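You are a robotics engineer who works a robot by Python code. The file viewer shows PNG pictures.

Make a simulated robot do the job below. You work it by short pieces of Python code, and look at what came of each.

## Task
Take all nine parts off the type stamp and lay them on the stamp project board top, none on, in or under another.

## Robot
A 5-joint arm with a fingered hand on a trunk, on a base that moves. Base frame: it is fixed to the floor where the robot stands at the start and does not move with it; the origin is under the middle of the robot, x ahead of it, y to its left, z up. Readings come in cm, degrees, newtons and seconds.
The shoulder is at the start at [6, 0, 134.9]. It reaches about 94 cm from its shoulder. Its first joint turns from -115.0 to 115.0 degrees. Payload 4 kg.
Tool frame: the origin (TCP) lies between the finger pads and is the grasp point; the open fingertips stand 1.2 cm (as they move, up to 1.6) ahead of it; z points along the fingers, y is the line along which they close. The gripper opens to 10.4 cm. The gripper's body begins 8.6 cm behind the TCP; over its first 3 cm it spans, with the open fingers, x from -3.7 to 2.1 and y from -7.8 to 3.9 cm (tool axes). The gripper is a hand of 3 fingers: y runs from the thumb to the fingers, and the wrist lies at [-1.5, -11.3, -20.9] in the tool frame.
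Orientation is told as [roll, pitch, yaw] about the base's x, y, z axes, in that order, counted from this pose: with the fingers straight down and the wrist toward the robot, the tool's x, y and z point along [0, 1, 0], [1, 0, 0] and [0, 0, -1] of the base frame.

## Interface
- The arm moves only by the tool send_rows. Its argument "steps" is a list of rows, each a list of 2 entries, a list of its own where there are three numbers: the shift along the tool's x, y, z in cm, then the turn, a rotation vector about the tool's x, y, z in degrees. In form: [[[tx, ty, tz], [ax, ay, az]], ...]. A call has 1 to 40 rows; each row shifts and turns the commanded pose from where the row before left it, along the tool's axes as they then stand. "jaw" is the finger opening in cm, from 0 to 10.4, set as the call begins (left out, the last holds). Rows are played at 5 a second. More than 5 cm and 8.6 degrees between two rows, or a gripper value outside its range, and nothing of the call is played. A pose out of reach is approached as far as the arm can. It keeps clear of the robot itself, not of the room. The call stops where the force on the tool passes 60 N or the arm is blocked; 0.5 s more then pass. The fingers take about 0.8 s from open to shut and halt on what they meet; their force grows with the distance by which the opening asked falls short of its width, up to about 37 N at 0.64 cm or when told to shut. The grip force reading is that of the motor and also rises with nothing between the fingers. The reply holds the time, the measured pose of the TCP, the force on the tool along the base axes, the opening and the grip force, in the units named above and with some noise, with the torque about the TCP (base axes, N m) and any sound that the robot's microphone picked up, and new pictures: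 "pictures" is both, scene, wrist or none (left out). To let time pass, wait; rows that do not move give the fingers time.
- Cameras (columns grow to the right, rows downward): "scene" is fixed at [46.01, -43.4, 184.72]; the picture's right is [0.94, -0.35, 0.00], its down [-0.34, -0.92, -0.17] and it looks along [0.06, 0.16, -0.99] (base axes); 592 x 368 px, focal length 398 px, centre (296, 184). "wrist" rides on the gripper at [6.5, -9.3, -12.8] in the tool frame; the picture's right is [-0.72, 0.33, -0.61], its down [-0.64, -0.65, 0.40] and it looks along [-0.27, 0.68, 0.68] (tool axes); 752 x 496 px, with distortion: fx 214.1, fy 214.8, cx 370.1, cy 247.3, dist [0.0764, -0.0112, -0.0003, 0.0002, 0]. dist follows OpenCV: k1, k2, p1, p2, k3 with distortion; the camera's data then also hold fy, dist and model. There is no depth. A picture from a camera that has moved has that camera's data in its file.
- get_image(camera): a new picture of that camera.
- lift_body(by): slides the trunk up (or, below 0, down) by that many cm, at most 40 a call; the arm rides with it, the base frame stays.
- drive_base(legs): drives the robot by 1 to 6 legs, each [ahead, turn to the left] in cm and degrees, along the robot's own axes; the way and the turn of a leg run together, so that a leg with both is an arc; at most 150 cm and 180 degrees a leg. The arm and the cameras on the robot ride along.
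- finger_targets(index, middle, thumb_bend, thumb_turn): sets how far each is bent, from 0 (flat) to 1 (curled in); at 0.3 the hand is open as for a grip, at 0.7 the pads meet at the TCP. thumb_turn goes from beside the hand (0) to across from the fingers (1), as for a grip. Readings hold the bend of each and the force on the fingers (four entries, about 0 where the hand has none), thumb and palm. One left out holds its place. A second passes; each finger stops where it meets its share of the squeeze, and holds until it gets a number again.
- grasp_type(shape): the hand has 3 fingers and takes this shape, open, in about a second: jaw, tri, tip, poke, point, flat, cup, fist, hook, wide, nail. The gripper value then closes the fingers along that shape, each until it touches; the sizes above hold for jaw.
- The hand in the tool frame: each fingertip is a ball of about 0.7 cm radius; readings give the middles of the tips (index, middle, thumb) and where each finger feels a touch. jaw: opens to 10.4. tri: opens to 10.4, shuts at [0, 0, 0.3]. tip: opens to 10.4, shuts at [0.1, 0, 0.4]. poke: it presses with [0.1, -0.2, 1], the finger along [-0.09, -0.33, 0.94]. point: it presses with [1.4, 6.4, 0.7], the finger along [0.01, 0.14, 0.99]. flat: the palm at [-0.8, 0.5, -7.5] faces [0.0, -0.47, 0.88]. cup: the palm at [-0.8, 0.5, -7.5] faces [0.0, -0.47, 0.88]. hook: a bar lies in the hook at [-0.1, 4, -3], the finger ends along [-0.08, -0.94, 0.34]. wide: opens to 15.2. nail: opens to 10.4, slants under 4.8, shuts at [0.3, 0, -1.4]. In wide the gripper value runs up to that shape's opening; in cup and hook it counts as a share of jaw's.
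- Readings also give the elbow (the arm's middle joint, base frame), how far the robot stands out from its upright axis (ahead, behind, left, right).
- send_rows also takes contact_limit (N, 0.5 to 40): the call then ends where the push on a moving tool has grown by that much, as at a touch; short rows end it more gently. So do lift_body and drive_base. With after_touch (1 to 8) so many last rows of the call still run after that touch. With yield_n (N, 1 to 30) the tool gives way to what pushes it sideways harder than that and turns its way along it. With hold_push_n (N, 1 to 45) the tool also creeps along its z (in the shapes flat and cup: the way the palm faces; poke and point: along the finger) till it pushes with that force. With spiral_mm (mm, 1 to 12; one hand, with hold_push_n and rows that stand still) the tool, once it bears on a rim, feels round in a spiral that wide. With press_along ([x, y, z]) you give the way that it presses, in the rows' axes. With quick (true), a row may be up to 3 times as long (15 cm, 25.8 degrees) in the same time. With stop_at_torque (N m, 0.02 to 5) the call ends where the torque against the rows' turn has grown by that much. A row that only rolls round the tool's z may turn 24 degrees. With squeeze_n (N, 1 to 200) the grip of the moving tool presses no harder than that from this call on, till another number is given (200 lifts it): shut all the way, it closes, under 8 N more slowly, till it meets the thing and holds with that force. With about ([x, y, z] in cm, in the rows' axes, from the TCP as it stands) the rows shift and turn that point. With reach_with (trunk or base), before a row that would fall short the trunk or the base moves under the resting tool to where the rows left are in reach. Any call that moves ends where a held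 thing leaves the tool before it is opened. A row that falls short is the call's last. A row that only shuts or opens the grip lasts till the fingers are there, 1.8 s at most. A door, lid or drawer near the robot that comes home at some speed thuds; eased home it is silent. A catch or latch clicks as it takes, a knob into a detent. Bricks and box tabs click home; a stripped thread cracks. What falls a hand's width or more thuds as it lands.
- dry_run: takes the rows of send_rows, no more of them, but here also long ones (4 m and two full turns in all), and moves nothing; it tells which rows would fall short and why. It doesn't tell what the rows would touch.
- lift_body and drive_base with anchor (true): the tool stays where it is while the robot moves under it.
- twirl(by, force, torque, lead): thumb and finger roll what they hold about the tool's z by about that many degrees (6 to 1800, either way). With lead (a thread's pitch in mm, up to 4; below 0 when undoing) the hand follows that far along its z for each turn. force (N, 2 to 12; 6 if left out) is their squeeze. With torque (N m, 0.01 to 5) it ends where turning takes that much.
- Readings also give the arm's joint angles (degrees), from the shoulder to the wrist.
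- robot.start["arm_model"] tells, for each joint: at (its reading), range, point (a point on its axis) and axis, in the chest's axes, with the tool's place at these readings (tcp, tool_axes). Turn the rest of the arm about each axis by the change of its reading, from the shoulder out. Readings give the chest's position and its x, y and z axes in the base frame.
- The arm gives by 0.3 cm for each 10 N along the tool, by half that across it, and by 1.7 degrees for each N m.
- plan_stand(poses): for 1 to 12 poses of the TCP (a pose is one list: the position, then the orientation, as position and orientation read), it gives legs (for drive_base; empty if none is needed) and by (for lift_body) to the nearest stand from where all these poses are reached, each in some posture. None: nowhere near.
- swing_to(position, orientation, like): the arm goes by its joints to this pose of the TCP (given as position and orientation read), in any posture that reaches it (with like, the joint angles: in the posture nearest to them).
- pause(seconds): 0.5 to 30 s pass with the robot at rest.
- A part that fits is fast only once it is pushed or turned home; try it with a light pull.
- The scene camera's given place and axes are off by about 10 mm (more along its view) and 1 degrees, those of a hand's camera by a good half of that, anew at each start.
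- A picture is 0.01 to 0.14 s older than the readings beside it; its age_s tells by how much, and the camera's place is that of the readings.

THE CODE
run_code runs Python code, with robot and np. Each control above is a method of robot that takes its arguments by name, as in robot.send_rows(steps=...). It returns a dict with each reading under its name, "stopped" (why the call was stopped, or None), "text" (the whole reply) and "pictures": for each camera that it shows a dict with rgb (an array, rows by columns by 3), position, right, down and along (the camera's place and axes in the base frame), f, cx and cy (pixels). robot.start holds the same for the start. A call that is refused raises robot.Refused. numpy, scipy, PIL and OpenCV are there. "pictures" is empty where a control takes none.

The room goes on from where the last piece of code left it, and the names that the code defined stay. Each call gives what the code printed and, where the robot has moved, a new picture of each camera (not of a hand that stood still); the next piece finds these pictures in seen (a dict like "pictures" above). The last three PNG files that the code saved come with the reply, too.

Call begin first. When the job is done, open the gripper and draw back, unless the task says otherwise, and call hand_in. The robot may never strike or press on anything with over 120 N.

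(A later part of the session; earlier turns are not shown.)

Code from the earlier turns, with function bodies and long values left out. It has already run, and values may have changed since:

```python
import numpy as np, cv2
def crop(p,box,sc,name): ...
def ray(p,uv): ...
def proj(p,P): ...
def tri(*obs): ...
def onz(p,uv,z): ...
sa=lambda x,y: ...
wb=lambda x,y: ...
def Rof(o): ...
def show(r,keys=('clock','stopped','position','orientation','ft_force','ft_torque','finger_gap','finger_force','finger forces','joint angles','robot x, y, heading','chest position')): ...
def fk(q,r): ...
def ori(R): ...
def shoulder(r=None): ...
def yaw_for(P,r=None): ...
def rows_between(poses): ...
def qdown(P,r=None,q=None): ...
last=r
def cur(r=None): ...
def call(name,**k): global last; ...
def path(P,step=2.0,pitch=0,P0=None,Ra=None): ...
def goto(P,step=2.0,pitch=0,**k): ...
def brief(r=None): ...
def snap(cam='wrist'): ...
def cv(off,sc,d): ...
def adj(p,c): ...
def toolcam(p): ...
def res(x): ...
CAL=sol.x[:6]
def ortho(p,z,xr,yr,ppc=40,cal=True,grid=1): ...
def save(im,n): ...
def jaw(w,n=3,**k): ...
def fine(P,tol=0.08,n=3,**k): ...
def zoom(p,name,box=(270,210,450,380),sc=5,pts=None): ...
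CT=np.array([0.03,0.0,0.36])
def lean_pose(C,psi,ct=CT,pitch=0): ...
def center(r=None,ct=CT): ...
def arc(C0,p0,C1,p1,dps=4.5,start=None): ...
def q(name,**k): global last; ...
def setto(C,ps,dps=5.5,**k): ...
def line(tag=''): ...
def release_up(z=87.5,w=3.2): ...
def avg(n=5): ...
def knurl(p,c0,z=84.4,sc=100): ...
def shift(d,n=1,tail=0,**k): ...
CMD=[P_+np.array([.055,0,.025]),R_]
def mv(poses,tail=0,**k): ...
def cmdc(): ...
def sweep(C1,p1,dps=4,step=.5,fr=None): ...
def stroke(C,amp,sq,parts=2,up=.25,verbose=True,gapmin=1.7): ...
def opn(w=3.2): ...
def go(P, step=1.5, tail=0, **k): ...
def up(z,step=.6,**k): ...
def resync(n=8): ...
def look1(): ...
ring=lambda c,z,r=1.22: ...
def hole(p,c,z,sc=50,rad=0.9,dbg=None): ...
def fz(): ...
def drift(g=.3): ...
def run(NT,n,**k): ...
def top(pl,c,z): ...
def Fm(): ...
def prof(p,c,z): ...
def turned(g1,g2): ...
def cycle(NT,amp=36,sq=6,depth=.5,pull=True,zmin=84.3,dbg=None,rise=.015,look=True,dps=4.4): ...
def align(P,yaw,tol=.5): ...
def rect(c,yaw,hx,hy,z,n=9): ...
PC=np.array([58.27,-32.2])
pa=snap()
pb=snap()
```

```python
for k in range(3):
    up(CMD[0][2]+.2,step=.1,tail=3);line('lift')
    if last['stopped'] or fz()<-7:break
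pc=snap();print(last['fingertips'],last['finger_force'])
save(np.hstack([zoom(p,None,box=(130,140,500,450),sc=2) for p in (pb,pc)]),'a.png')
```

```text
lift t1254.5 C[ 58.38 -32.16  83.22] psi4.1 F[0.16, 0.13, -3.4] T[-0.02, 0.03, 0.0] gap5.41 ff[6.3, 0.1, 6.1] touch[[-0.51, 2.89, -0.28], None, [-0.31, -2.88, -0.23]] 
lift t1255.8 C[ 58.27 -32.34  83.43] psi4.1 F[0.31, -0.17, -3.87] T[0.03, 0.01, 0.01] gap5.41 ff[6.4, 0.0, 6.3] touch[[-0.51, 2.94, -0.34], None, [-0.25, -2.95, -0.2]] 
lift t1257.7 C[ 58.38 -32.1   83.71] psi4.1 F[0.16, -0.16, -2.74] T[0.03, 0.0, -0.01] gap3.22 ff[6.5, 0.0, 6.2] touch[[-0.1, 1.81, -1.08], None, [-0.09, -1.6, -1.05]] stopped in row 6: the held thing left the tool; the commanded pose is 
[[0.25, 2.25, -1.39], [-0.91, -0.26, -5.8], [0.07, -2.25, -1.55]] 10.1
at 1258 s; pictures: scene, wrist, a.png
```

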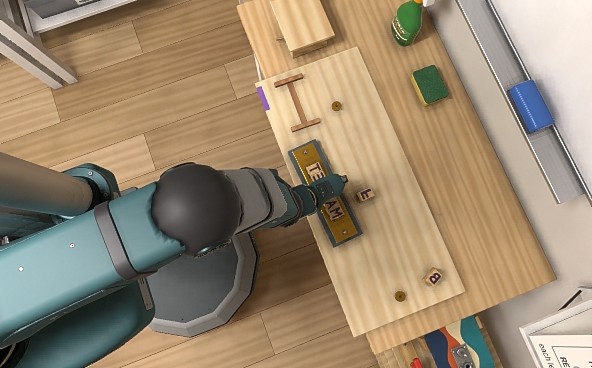

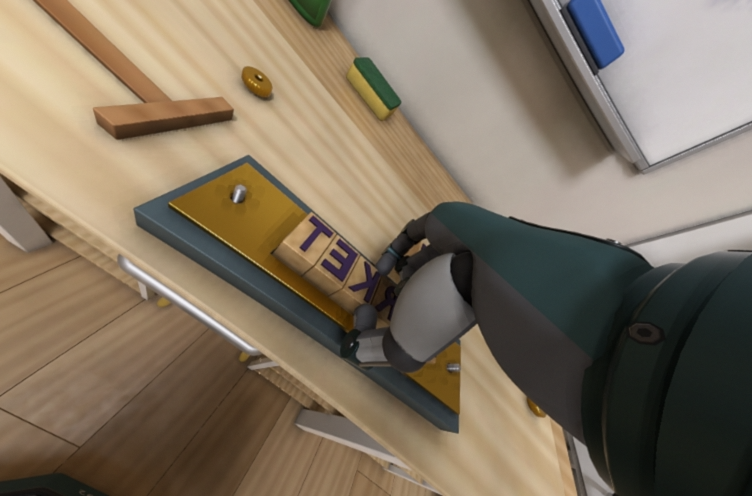

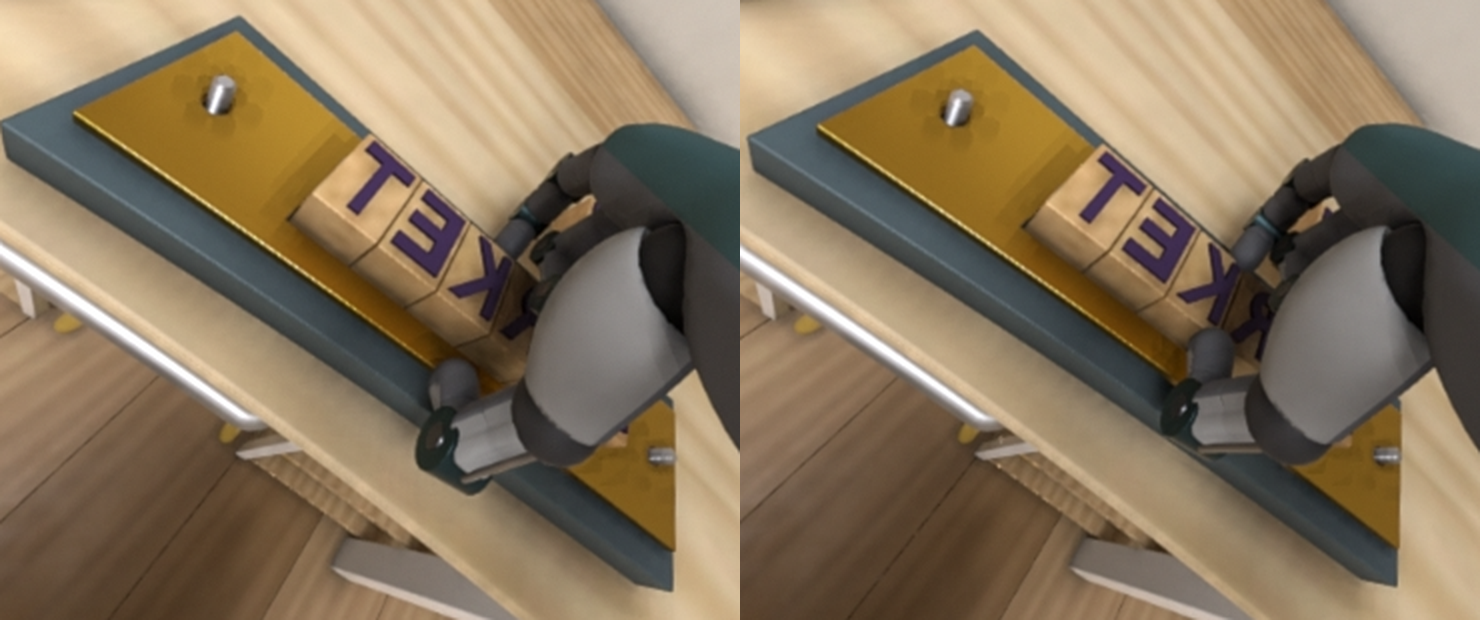

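```python
up(CMD[0][2]-.25,step=.13,tail=1);line()
mv([],tail=3,jaw=4.6);line()
up(90,step=.7,tail=2);drift(.8)
q('grasp_type',shape='tri');mv([],tail=3,jaw=4.6)
go((66,-39,89),step=2,tail=3);V2=avg(3)
go((72,-46,86),step=2,tail=3);V5=avg(3)
go((66,-46,90),step=2)
go((58,-40,89),step=2,tail=3);V6=avg(3)
save(np.vstack([ortho(p,85.15,(53,64),(-47,-17),36) for p in (V2,V6)]),'b.png')
uv=proj(adj(V5,CAL),[67.7,-36.6,82.5])[0].astype(int);print(uv)
zoom(V5,'a.png',box=(uv[0]-60,uv[1]-60,uv[0]+60,uv[1]+60),sc=7)
uv6=proj(adj(V6,CAL),[67.7,-36.6,82.5])[0].astype(int);print(uv6)
zoom(V6,'c.png',box=(uv6[0]-40,uv6[1]-40,uv6[0]+40,uv6[1]+40),sc=10)
```

```text
t1258.5 C[ 58.35 -32.05  83.78] psi4.1 F[-0.7, -0.6, 4.0] T[0.02, 0.03, 0.01] gap3.06 ff[7.5, 0.0, 8.9] touch[[-0.11, 1.64, -0.95], None, [-0.06, -1.71, -1.06]] 
 t1260.3 C[ 58.37 -32.04  83.76] psi4.1 F[-0.09, -0.02, 0.4] T[-0.01, 0.01, 0.01] gap4.55 ff[0.0, 0.1, 0.0] touchNone 
[188 298]
[335 227]
at 1272 s; pictures: scene, wrist, b.png, a.png, c.png
```

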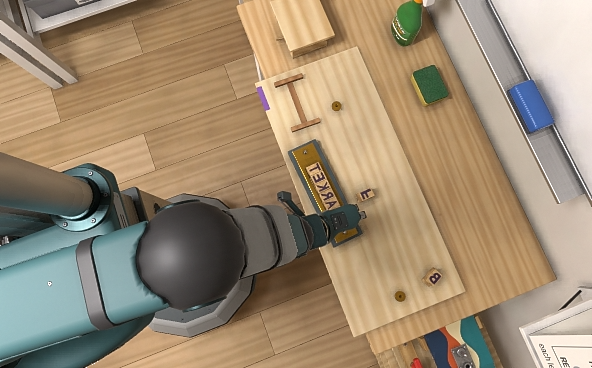

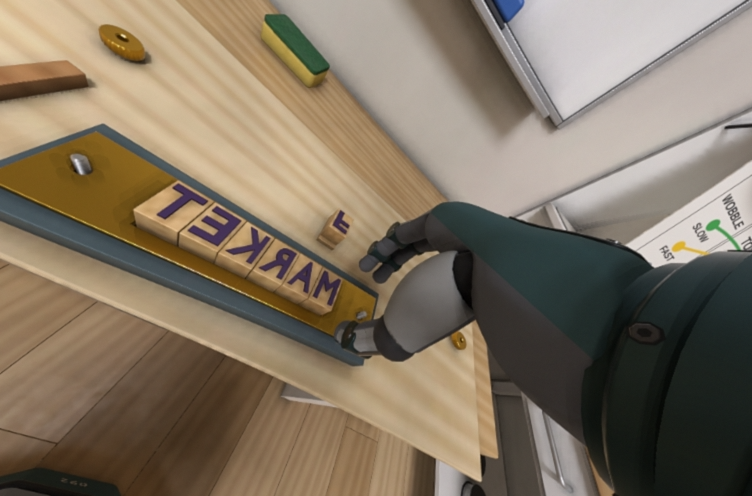

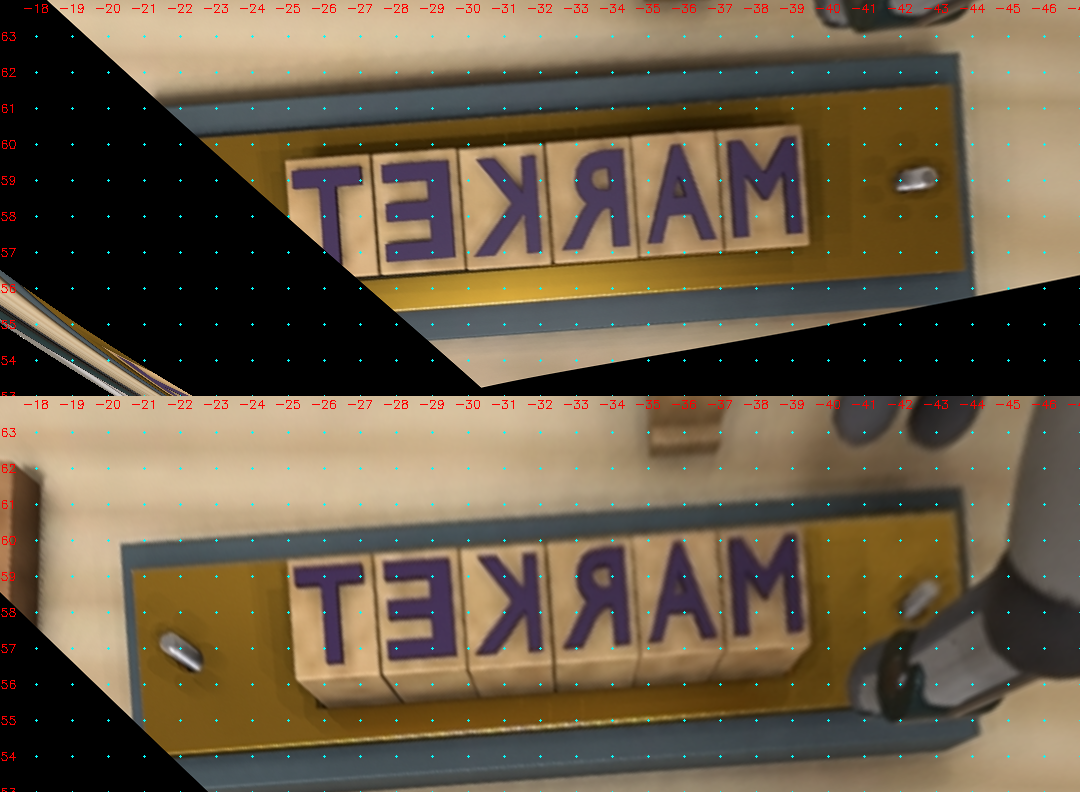

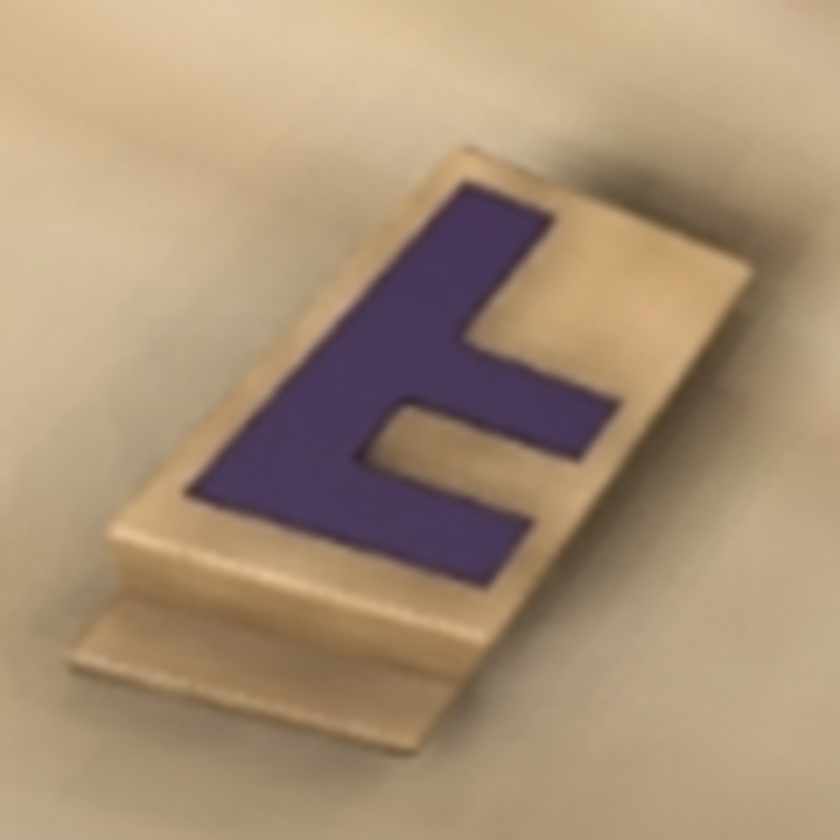

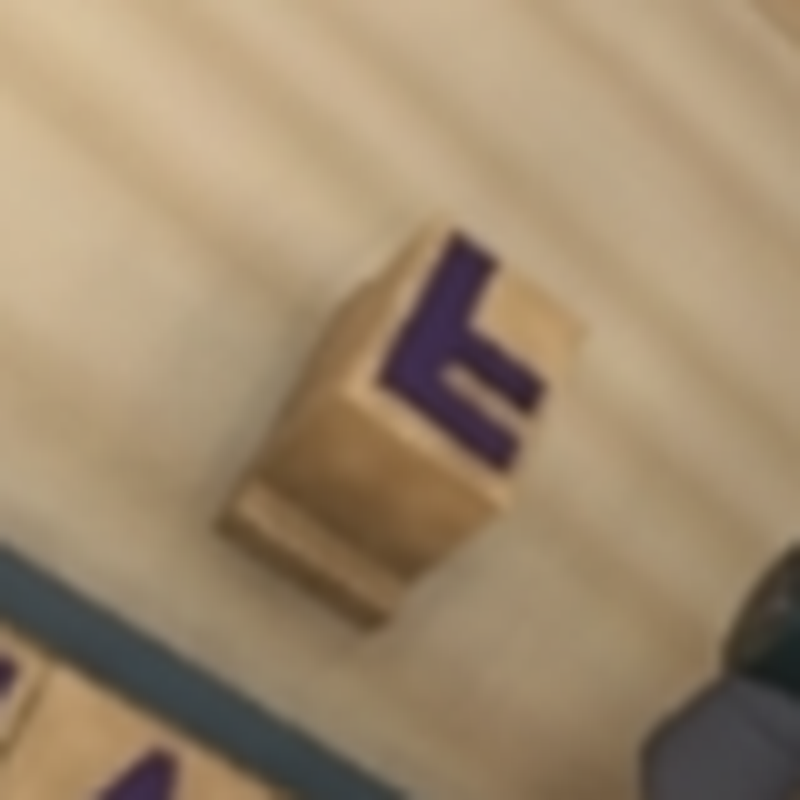

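```python
go((58.3,-34,99),step=2.5,tail=1)
q('lift_body',by=-10);CMD[:]=cur();print(last['chest position'],last['position'])
q('lift_body',by=-1);CMD[:]=cur()
CT[:]=0
PC=np.array([58.33,-32.25])
go((*PC,88.5));print(resync(8))
go((*PC,86.8),tail=2);line()
up(84.8,step=.25,contact_limit=3);line()
mv([],tail=5,jaw=0,squeeze_n=7);line('shut');print(last['fingertips'])
mv([],tail=4,jaw=0,squeeze_n=16);line('shut');print(last['fingertips'])
pa=snap();zoom(pa,'a.png',box=(280,220,430,400),sc=5)
```

```text
[3.64, -31.72, 128.0] [58.28, -33.82, 88.92]
[ 0.14 -0.05 -0.1 ]
 t1284.0 C[ 58.36 -32.27  86.75] psi4.0 F[0.32, -0.1, -0.26] T[0.02, -0.01, 0.01] gap4.58 ff[0.0, 0.1, 0.1] touchNone 
 t1285.9 C[ 58.43 -32.3   85.02] psi4.0 F[0.4, 0.6, 0.1] T[0.03, 0.05, 0.01] gap4.58 ff[0.1, 0.0, 0.0] touchNone 
shut t1287.9 C[ 58.41 -32.3   84.89] psi4.0 F[1.4, -0.14, 0.26] T[0.01, -0.05, -0.03] gap2.87 ff[3.8, 4.2, 5.7] touch[[0.86, 1.52, 0.41], [-0.8, 1.66, 0.42], [0.05, -1.71, 0.31]] 
[[0.97, 2.08, 0.39], [-0.84, 2.18, 0.38], [0.02, -2.18, 0.37]]
shut t1288.8 C[ 58.4  -32.28  84.89] psi4.0 F[2.95, -0.17, 0.17] T[0.03, -0.04, -0.03] gap2.84 ff[7.7, 9.2, 14.4] touch[[0.89, 1.61, 0.37], [-0.93, 1.77, 0.43], [-0.04, -1.68, 0.2]] 
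[[0.94, 1.99, 0.38], [-0.84, 2.18, 0.38], [-0.04, -2.1, 0.22]]
at 1289 s; pictures: scene, wrist, a.png
```

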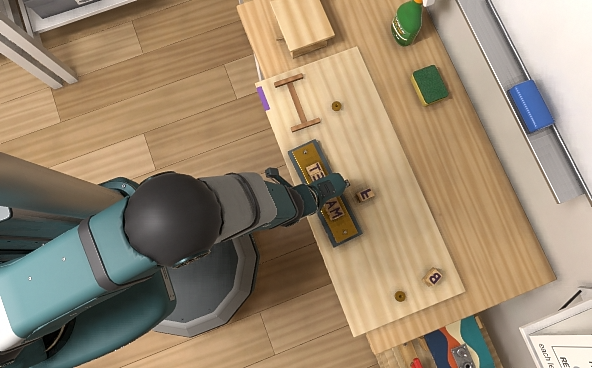

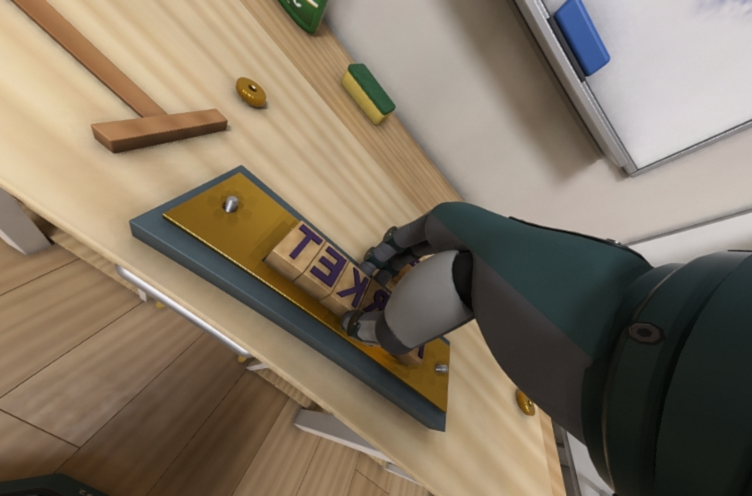

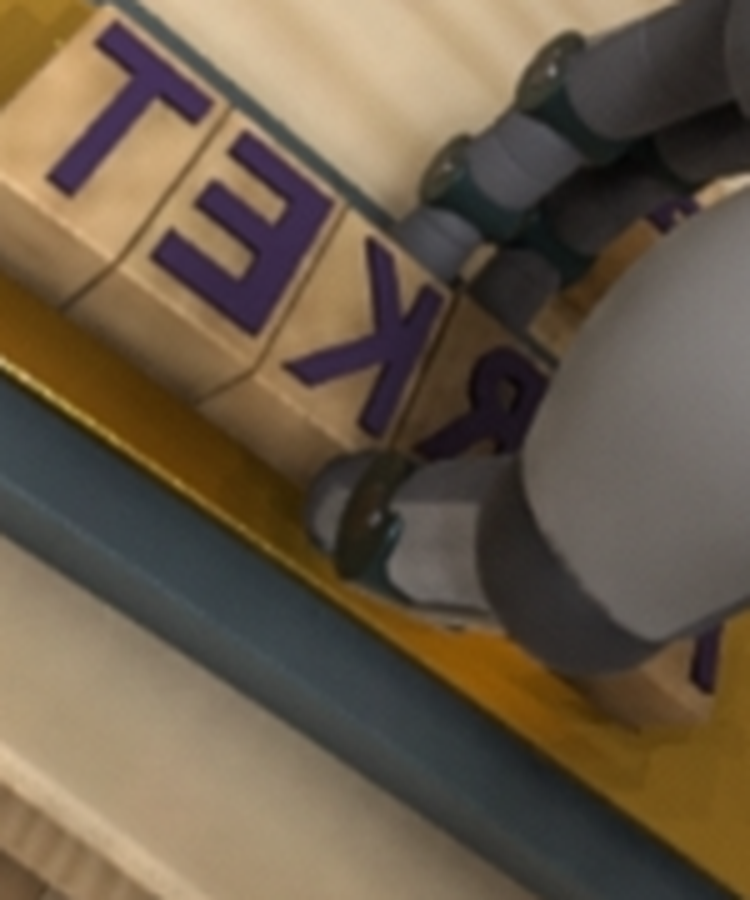

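```python
mv([(CMD[0]+[.12,0,0],CMD[1])],tail=2);line()
for k in range(4):
    up(CMD[0][2]+.3,step=.1,tail=2);line('lift')
    if last['stopped'] or fz()<-7 or np.linalg.norm(Fm()[:2])>4.5:break
pb=snap();zoom(pb,'a.png',box=(120,150,480,450),sc=3)
```

```text
t1289.5 C[ 58.43 -32.29  84.9 ] psi4.0 F[1.31, 0.21, 0.99] T[-0.02, 0.02, -0.05] gap2.84 ff[7.2, 8.7, 14.9] touch[[0.91, 1.49, 0.36], [-0.91, 1.73, 0.35], [-0.02, -1.72, 0.31]] 
lift t1290.7 C[ 58.59 -32.3   85.06] psi4.0 F[3.71, -0.5, -2.67] T[0.01, -0.01, 0.05] gap2.79 ff[6.5, 8.6, 13.8] touch[[0.88, 1.44, 0.39], [-0.91, 1.71, 0.4], [-0.01, -1.69, 0.23]] 
lift t1291.8 C[ 58.55 -32.2   85.22] psi4.0 F[3.35, -0.09, -4.03] T[0.01, -0.08, 0.03] gap2.79 ff[6.3, 8.7, 13.5] touch[[0.92, 1.38, 0.42], [-0.89, 1.63, 0.43], [-0.01, -1.68, 0.21]] 
lift t1292.9 C[ 58.49 -32.17  85.58] psi4.0 F[-0.08, 0.01, -4.58] T[0.01, 0.0, 0.05] gap2.78 ff[5.7, 7.5, 14.5] touch[[0.92, 1.4, 0.36], [-0.92, 1.62, 0.49], [0.02, -1.64, 0.18]] 
lift t1294.0 C[ 58.54 -32.18  85.8 ] psi4.0 F[-0.44, -0.14, -4.43] T[-0.02, -0.02, 0.04] gap2.78 ff[5.6, 7.6, 14.7] touch[[0.94, 1.44, 0.32], [-0.89, 1.59, 0.41], [0.04, -1.81, 0.18]]
at 1294 s; pictures: scene, wrist, a.png
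```

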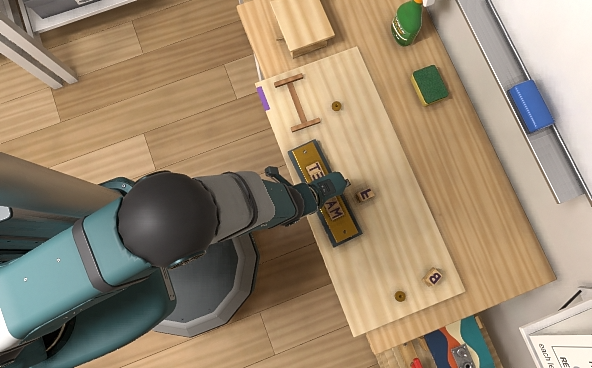

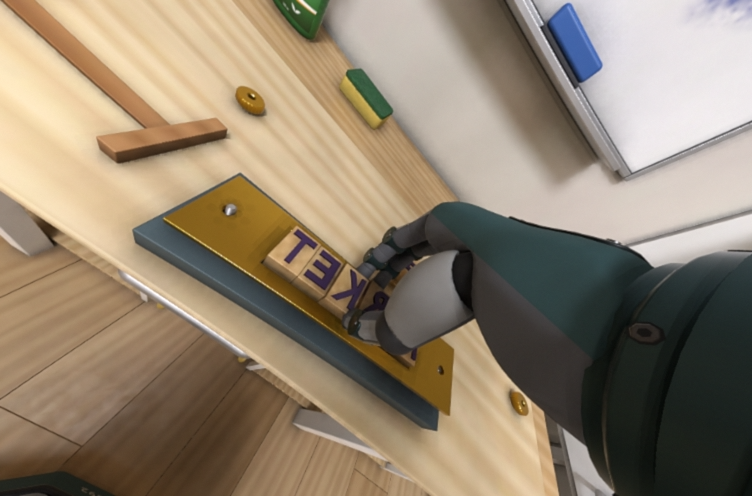

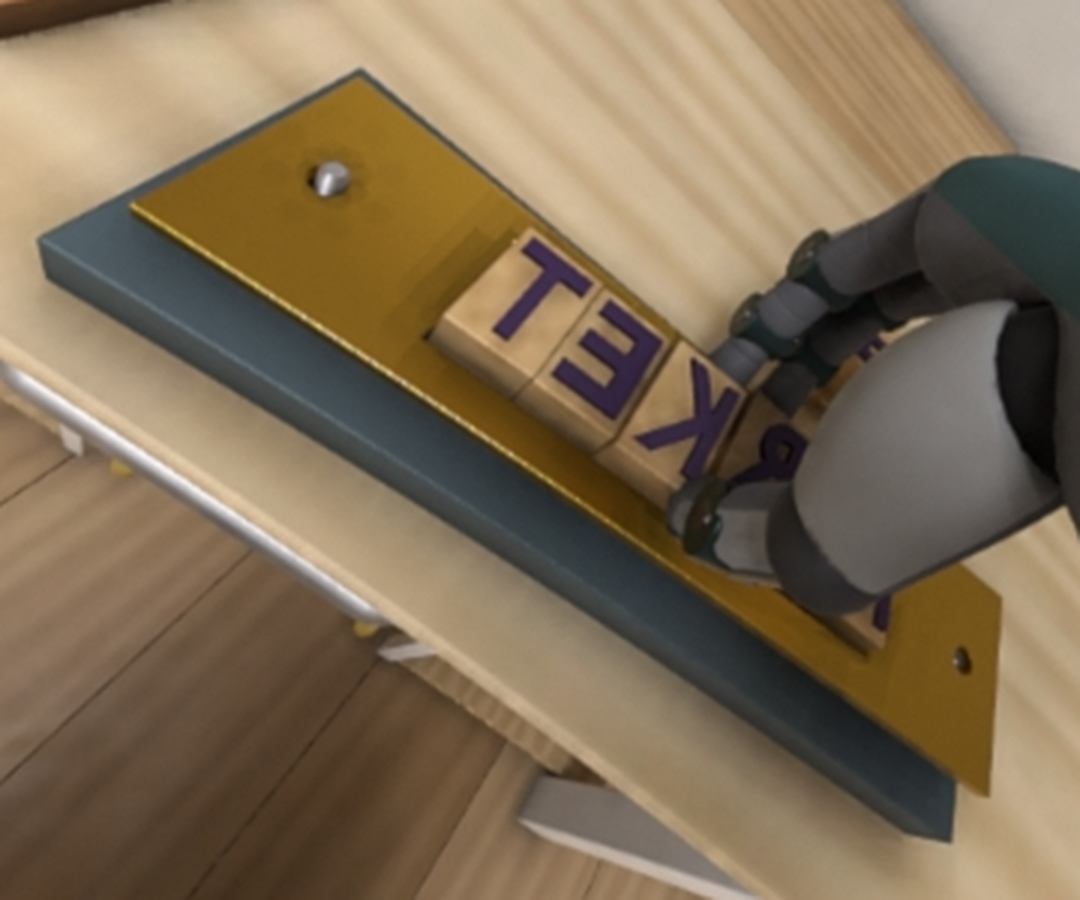

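```python
for k in range(4):
    up(CMD[0][2]+.3,step=.1,tail=2);line('lift')
    if last['stopped'] or fz()<-6.5 or np.linalg.norm(Fm()[:2])>3.5:break
pb=snap();zoom(pb,'a.png',box=(120,150,480,450),sc=3)
```

```text
lift t1295.1 C[ 58.46 -32.15  86.17] psi4.0 F[-0.23, 1.27, -4.34] T[0.01, 0.0, 0.02] gap2.78 ff[5.9, 7.4, 14.4] touch[[0.95, 1.34, 0.35], [-0.88, 1.59, 0.4], [-0.02, -1.75, 0.17]] 
lift t1296.2 C[ 58.39 -32.27  86.36] psi4.0 F[0.03, 0.48, -4.97] T[0.0, -0.02, 0.01] gap2.78 ff[5.7, 7.5, 14.5] touch[[0.94, 1.45, 0.46], [-0.87, 1.63, 0.4], [0.05, -1.77, 0.22]] 
lift t1297.3 C[ 58.39 -32.14  86.68] psi4.0 F[-0.22, 0.3, -4.42] T[-0.01, -0.01, -0.02] gap2.78 ff[5.6, 7.4, 14.7] touch[[0.91, 1.43, 0.43], [-0.9, 1.59, 0.29], [-0.05, -1.83, 0.19]] 
lift t1298.4 C[ 58.41 -32.28  87.2 ] psi4.0 F[0.15, 0.04, -4.43] T[-0.01, -0.02, 0.0] gap2.78 ff[5.8, 7.6, 14.5] touch[[0.9, 1.34, 0.45], [-0.9, 1.56, 0.28], [0.06, -1.78, 0.27]]
at 1299 s; pictures: scene, wrist, a.png
```

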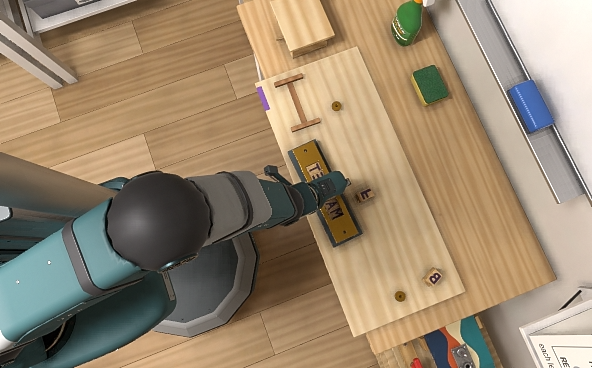

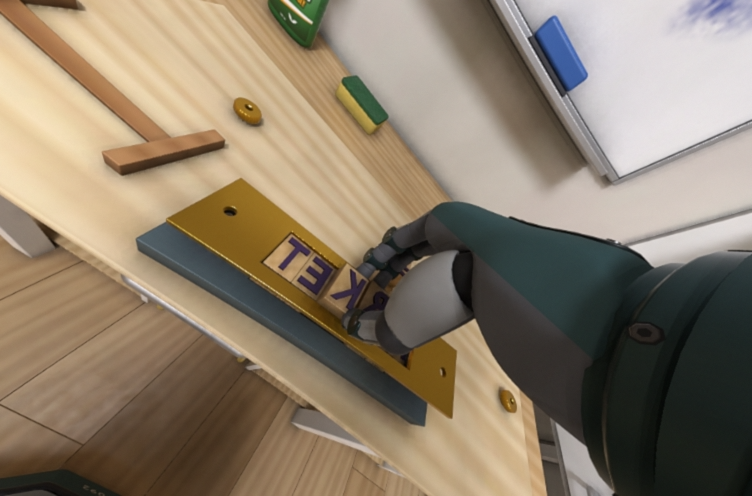

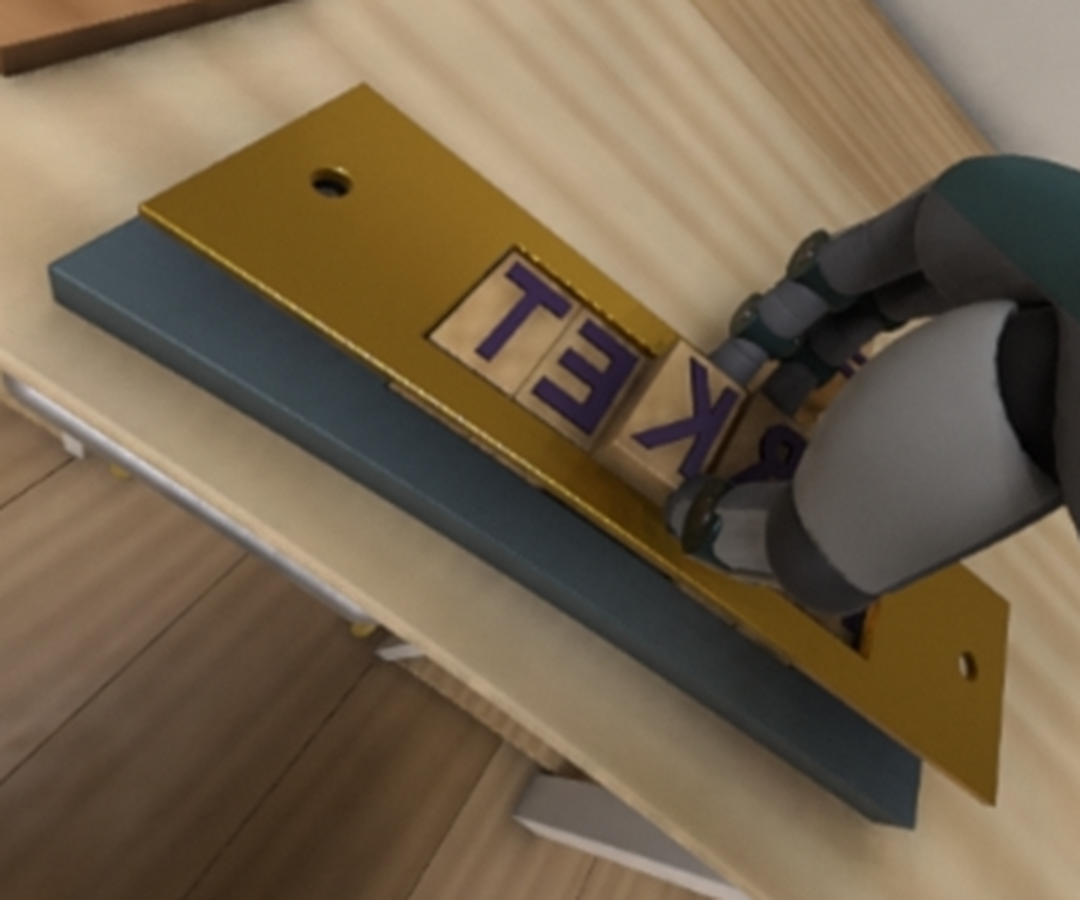

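```python
up(88.2,step=.12,tail=1);line()
up(90.3,step=.25,tail=2);line();drift(.5)
TG=np.array([76,-43.5,90.3])
poses=sweep(TG,yaw_for(TG),step=.6)
print(robot.dry_run(steps=rows_between([tuple(CMD)]+poses))['text'][:200])
```

```text
t1300.6 C[ 58.47 -32.21  88.46] psi4.0 F[-0.4, -0.5, -4.8] T[-0.02, -0.04, 0.0] gap2.56 ff[4.9, 8.0, 14.4] touch[[0.91, 1.31, 0.32], [-0.79, 1.47, 0.37], [0.02, -1.73, 0.29]] 
 t1302.9 C[ 58.35 -32.25  90.09] psi4.0 F[-0.08, -0.1, -4.5] T[-0.02, -0.02, -0.03] gap2.58 ff[5.4, 8.2, 15.0] touch[[0.9, 1.3, 0.41], [-0.76, 1.64, 0.41], [0.05, -1.7, 0.36]] 
every row is in reach
fingertips at the last pose, as now bent (base frame): [[77.9, -42.7, 90.1], [77.9, -44.5, 90.0], [73.9, -43.2, 90.1]]
at 1303 s; pictures: scene, wrist
```

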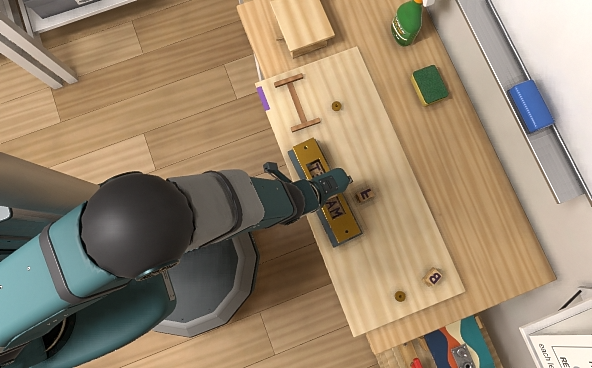

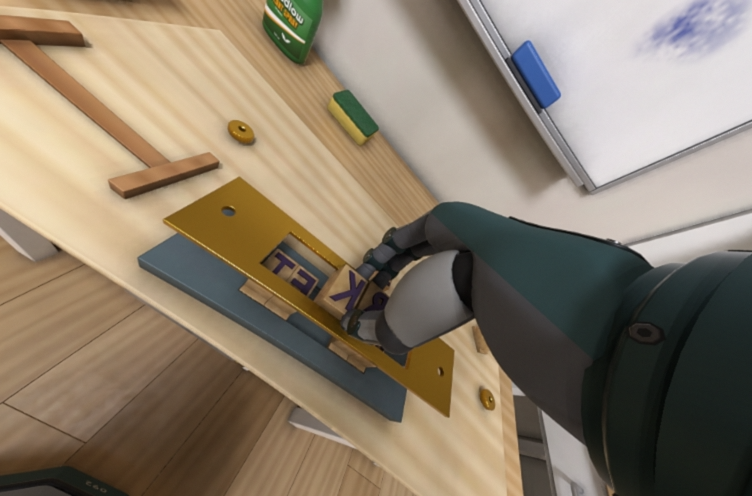

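```python
mv(poses,tail=2);line()
if not last['stopped']:
    drift(.5);up(85.6,step=.4,tail=2);line()
pb=snap();zoom(pb,'a.png',box=(120,150,480,450),sc=3)
```

```text
t1311.4 C[ 75.87 -43.4   90.5 ] psi-5.6 F[0.34, -0.1, -4.42] T[-0.02, 0.01, 0.01] gap2.63 ff[4.5, 9.1, 14.7] touch[[0.91, 1.29, 0.44], [-0.83, 1.57, 0.44], [-0.02, -1.79, 0.3]] 
 t1314.3 C[ 76.03 -43.44  85.71] psi-5.6 F[0.08, 0.29, -4.41] T[-0.04, -0.02, 0.02] gap2.56 ff[3.9, 9.9, 14.3] touch[[0.78, 1.3, 0.39], [-0.88, 1.66, 0.37], [-0.05, -1.7, 0.23]]
at 1314 s; pictures: scene, wrist, a.png
```

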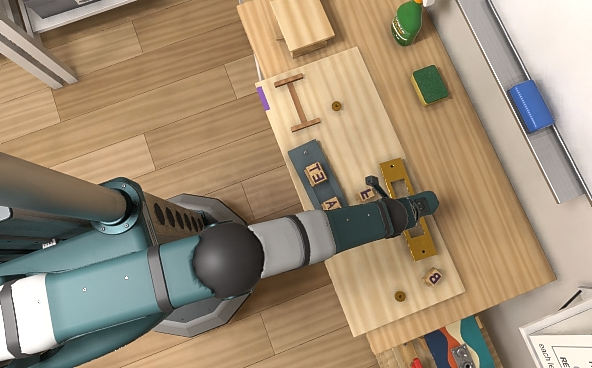

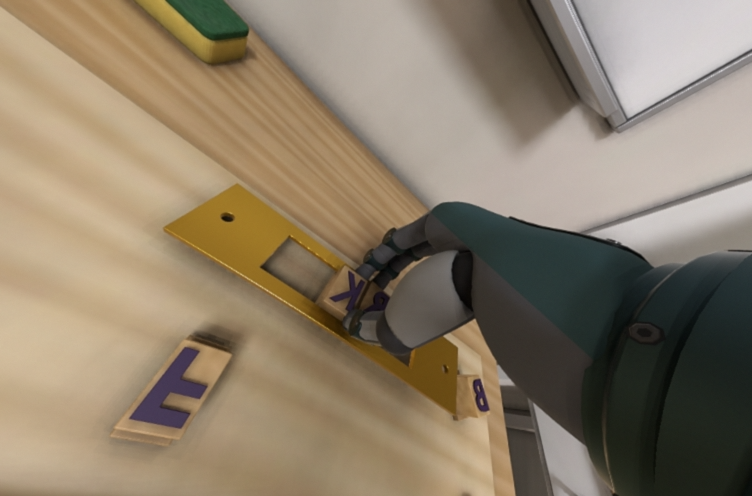

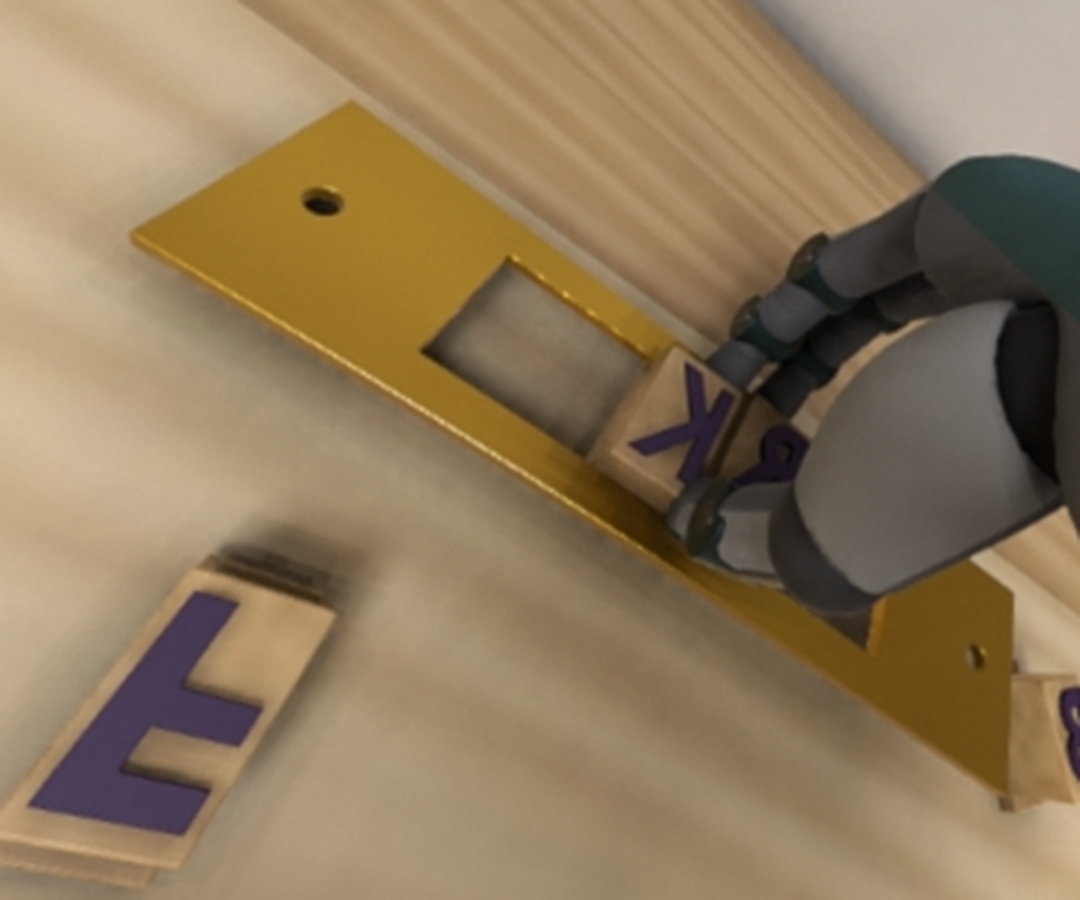

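```python
up(84.2,step=.25,tail=2);line()
for k in range(8):
    up(CMD[0][2]-.15,step=.08,tail=2);line('down')
    if fz()>0.3 or last['stopped']:break
mv([],tail=4,jaw=0,squeeze_n=3);line('ease')
mv([],tail=4,jaw=4.4);line('open')
up(88.5,step=.5,tail=2);drift(.7)
pb=avg(3);zoom(pb,'a.png',box=(120,150,480,450),sc=3)
```

```text
t1316.0 C[ 76.01 -43.54  84.29] psi-5.6 F[-0.29, 0.14, -3.54] T[0.01, 0.03, -0.02] gap2.53 ff[3.9, 8.9, 14.0] touch[[0.81, 1.31, 0.39], [-0.92, 1.53, 0.38], [-0.12, -1.86, 0.33]] 
down t1317.0 C[ 75.97 -43.35  84.3 ] psi-5.6 F[-0.3, -1.37, -1.92] T[0.02, 0.04, 0.1] gap2.59 ff[4.7, 9.9, 15.9] touch[[0.78, 1.34, 0.45], [-0.93, 1.58, 0.39], [-0.07, -1.8, 0.22]] 
down t1317.9 C[ 75.93 -43.41  84.21] psi-5.6 F[0.76, -1.09, -1.19] T[0.07, 0.05, 0.01] gap2.59 ff[5.2, 9.9, 16.2] touch[[0.79, 1.26, 0.42], [-0.89, 1.61, 0.42], [-0.06, -1.82, 0.24]] 
down t1318.8 C[ 75.96 -43.38  84.18] psi-5.4 F[0.05, -1.93, -0.42] T[0.06, 0.06, 0.03] gap2.6 ff[5.3, 8.9, 17.0] touch[[0.81, 1.32, 0.39], [-0.87, 1.6, 0.45], [-0.1, -1.78, 0.29]] 
down t1319.7 C[ 76.05 -43.38  84.06] psi-5.4 F[0.19, -2.57, 0.45] T[0.06, 0.11, 0.06] gap2.6 ff[5.8, 8.9, 17.8] touch[[0.88, 1.4, 0.47], [-0.81, 1.57, 0.41], [-0.11, -1.77, 0.19]] 
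ease t1321.0 C[ 75.91 -43.36  83.82] psi-5.5 F[0.15, -0.94, -1.03] T[0.06, -0.05, -0.01] gap2.74 ff[0.8, 1.9, 4.3] touch[[0.86, 1.43, 0.41], [-0.79, 1.42, 0.38], [0.14, -1.88, 0.23]] 
open t1322.7 C[ 75.96 -43.38  83.79] psi-5.5 F[-0.14, -0.25, -0.03] T[0.01, 0.01, 0.0] gap4.37 ff[0.1, 0.1, 0.0] touchNone
at 1325 s; pictures: scene, wrist, a.png
```

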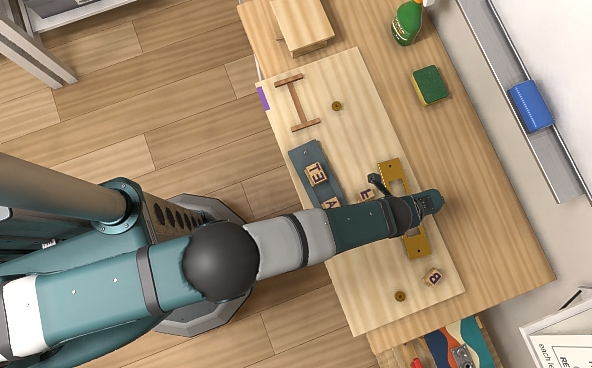

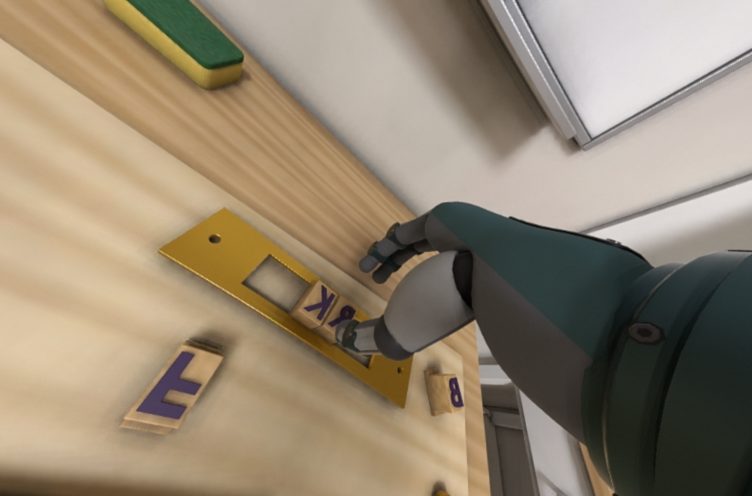

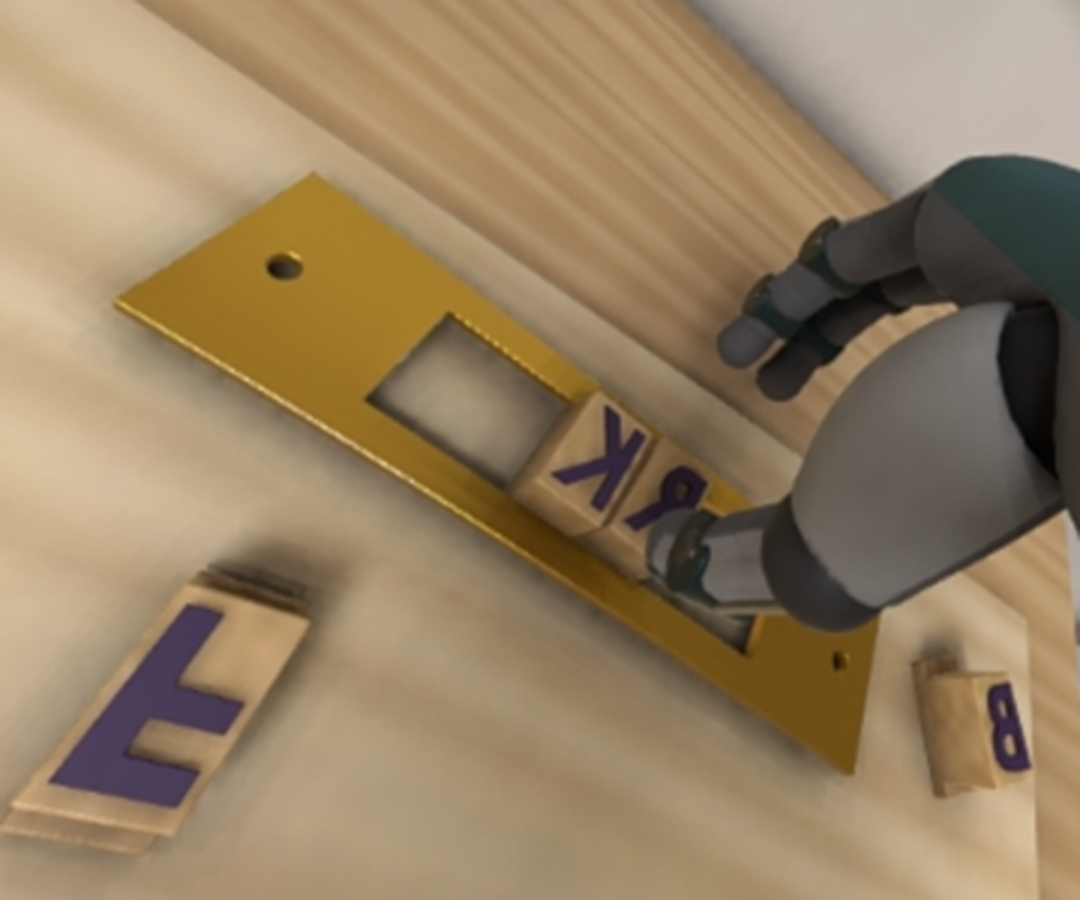

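```python
go((75,-52,90),step=1.5,tail=3);U1=avg(3)
go((66,-50,90),step=1.5,tail=3);U2=avg(3)
C,ps=cmdc();mv(sweep(C+[0,0,-1],ps+32,dps=5),tail=3);U3=avg(3)
go((66,-50,90),step=1.5,tail=1)
def around(p,X,h,sc,name=None,pts=None):
    uv=proj(adj(p,CAL),X)[0].astype(int);box=(uv[0]-h,uv[1]-h,uv[0]+h,uv[1]+h);print(box)
    return zoom(p,name,box=box,sc=sc,pts=pts)
save(np.vstack([ortho(p,81.9,(70,81),(-58,-28),36) for p in (pb,U1,U2)]),'a.png')
save(np.hstack([around(p,[76,-43.4,82.5],45,7) for p in (U1,U2)]),'b.png')
around(U3,[76,-43.4,82.5],80,6,'c.png');
```

```text
(np.int64(194), np.int64(223), np.int64(284), np.int64(313))
(np.int64(253), np.int64(167), np.int64(343), np.int64(257))
(np.int64(262), np.int64(125), np.int64(422), np.int64(285))
at 1333 s; pictures: scene, wrist, a.png, b.png, c.png
```

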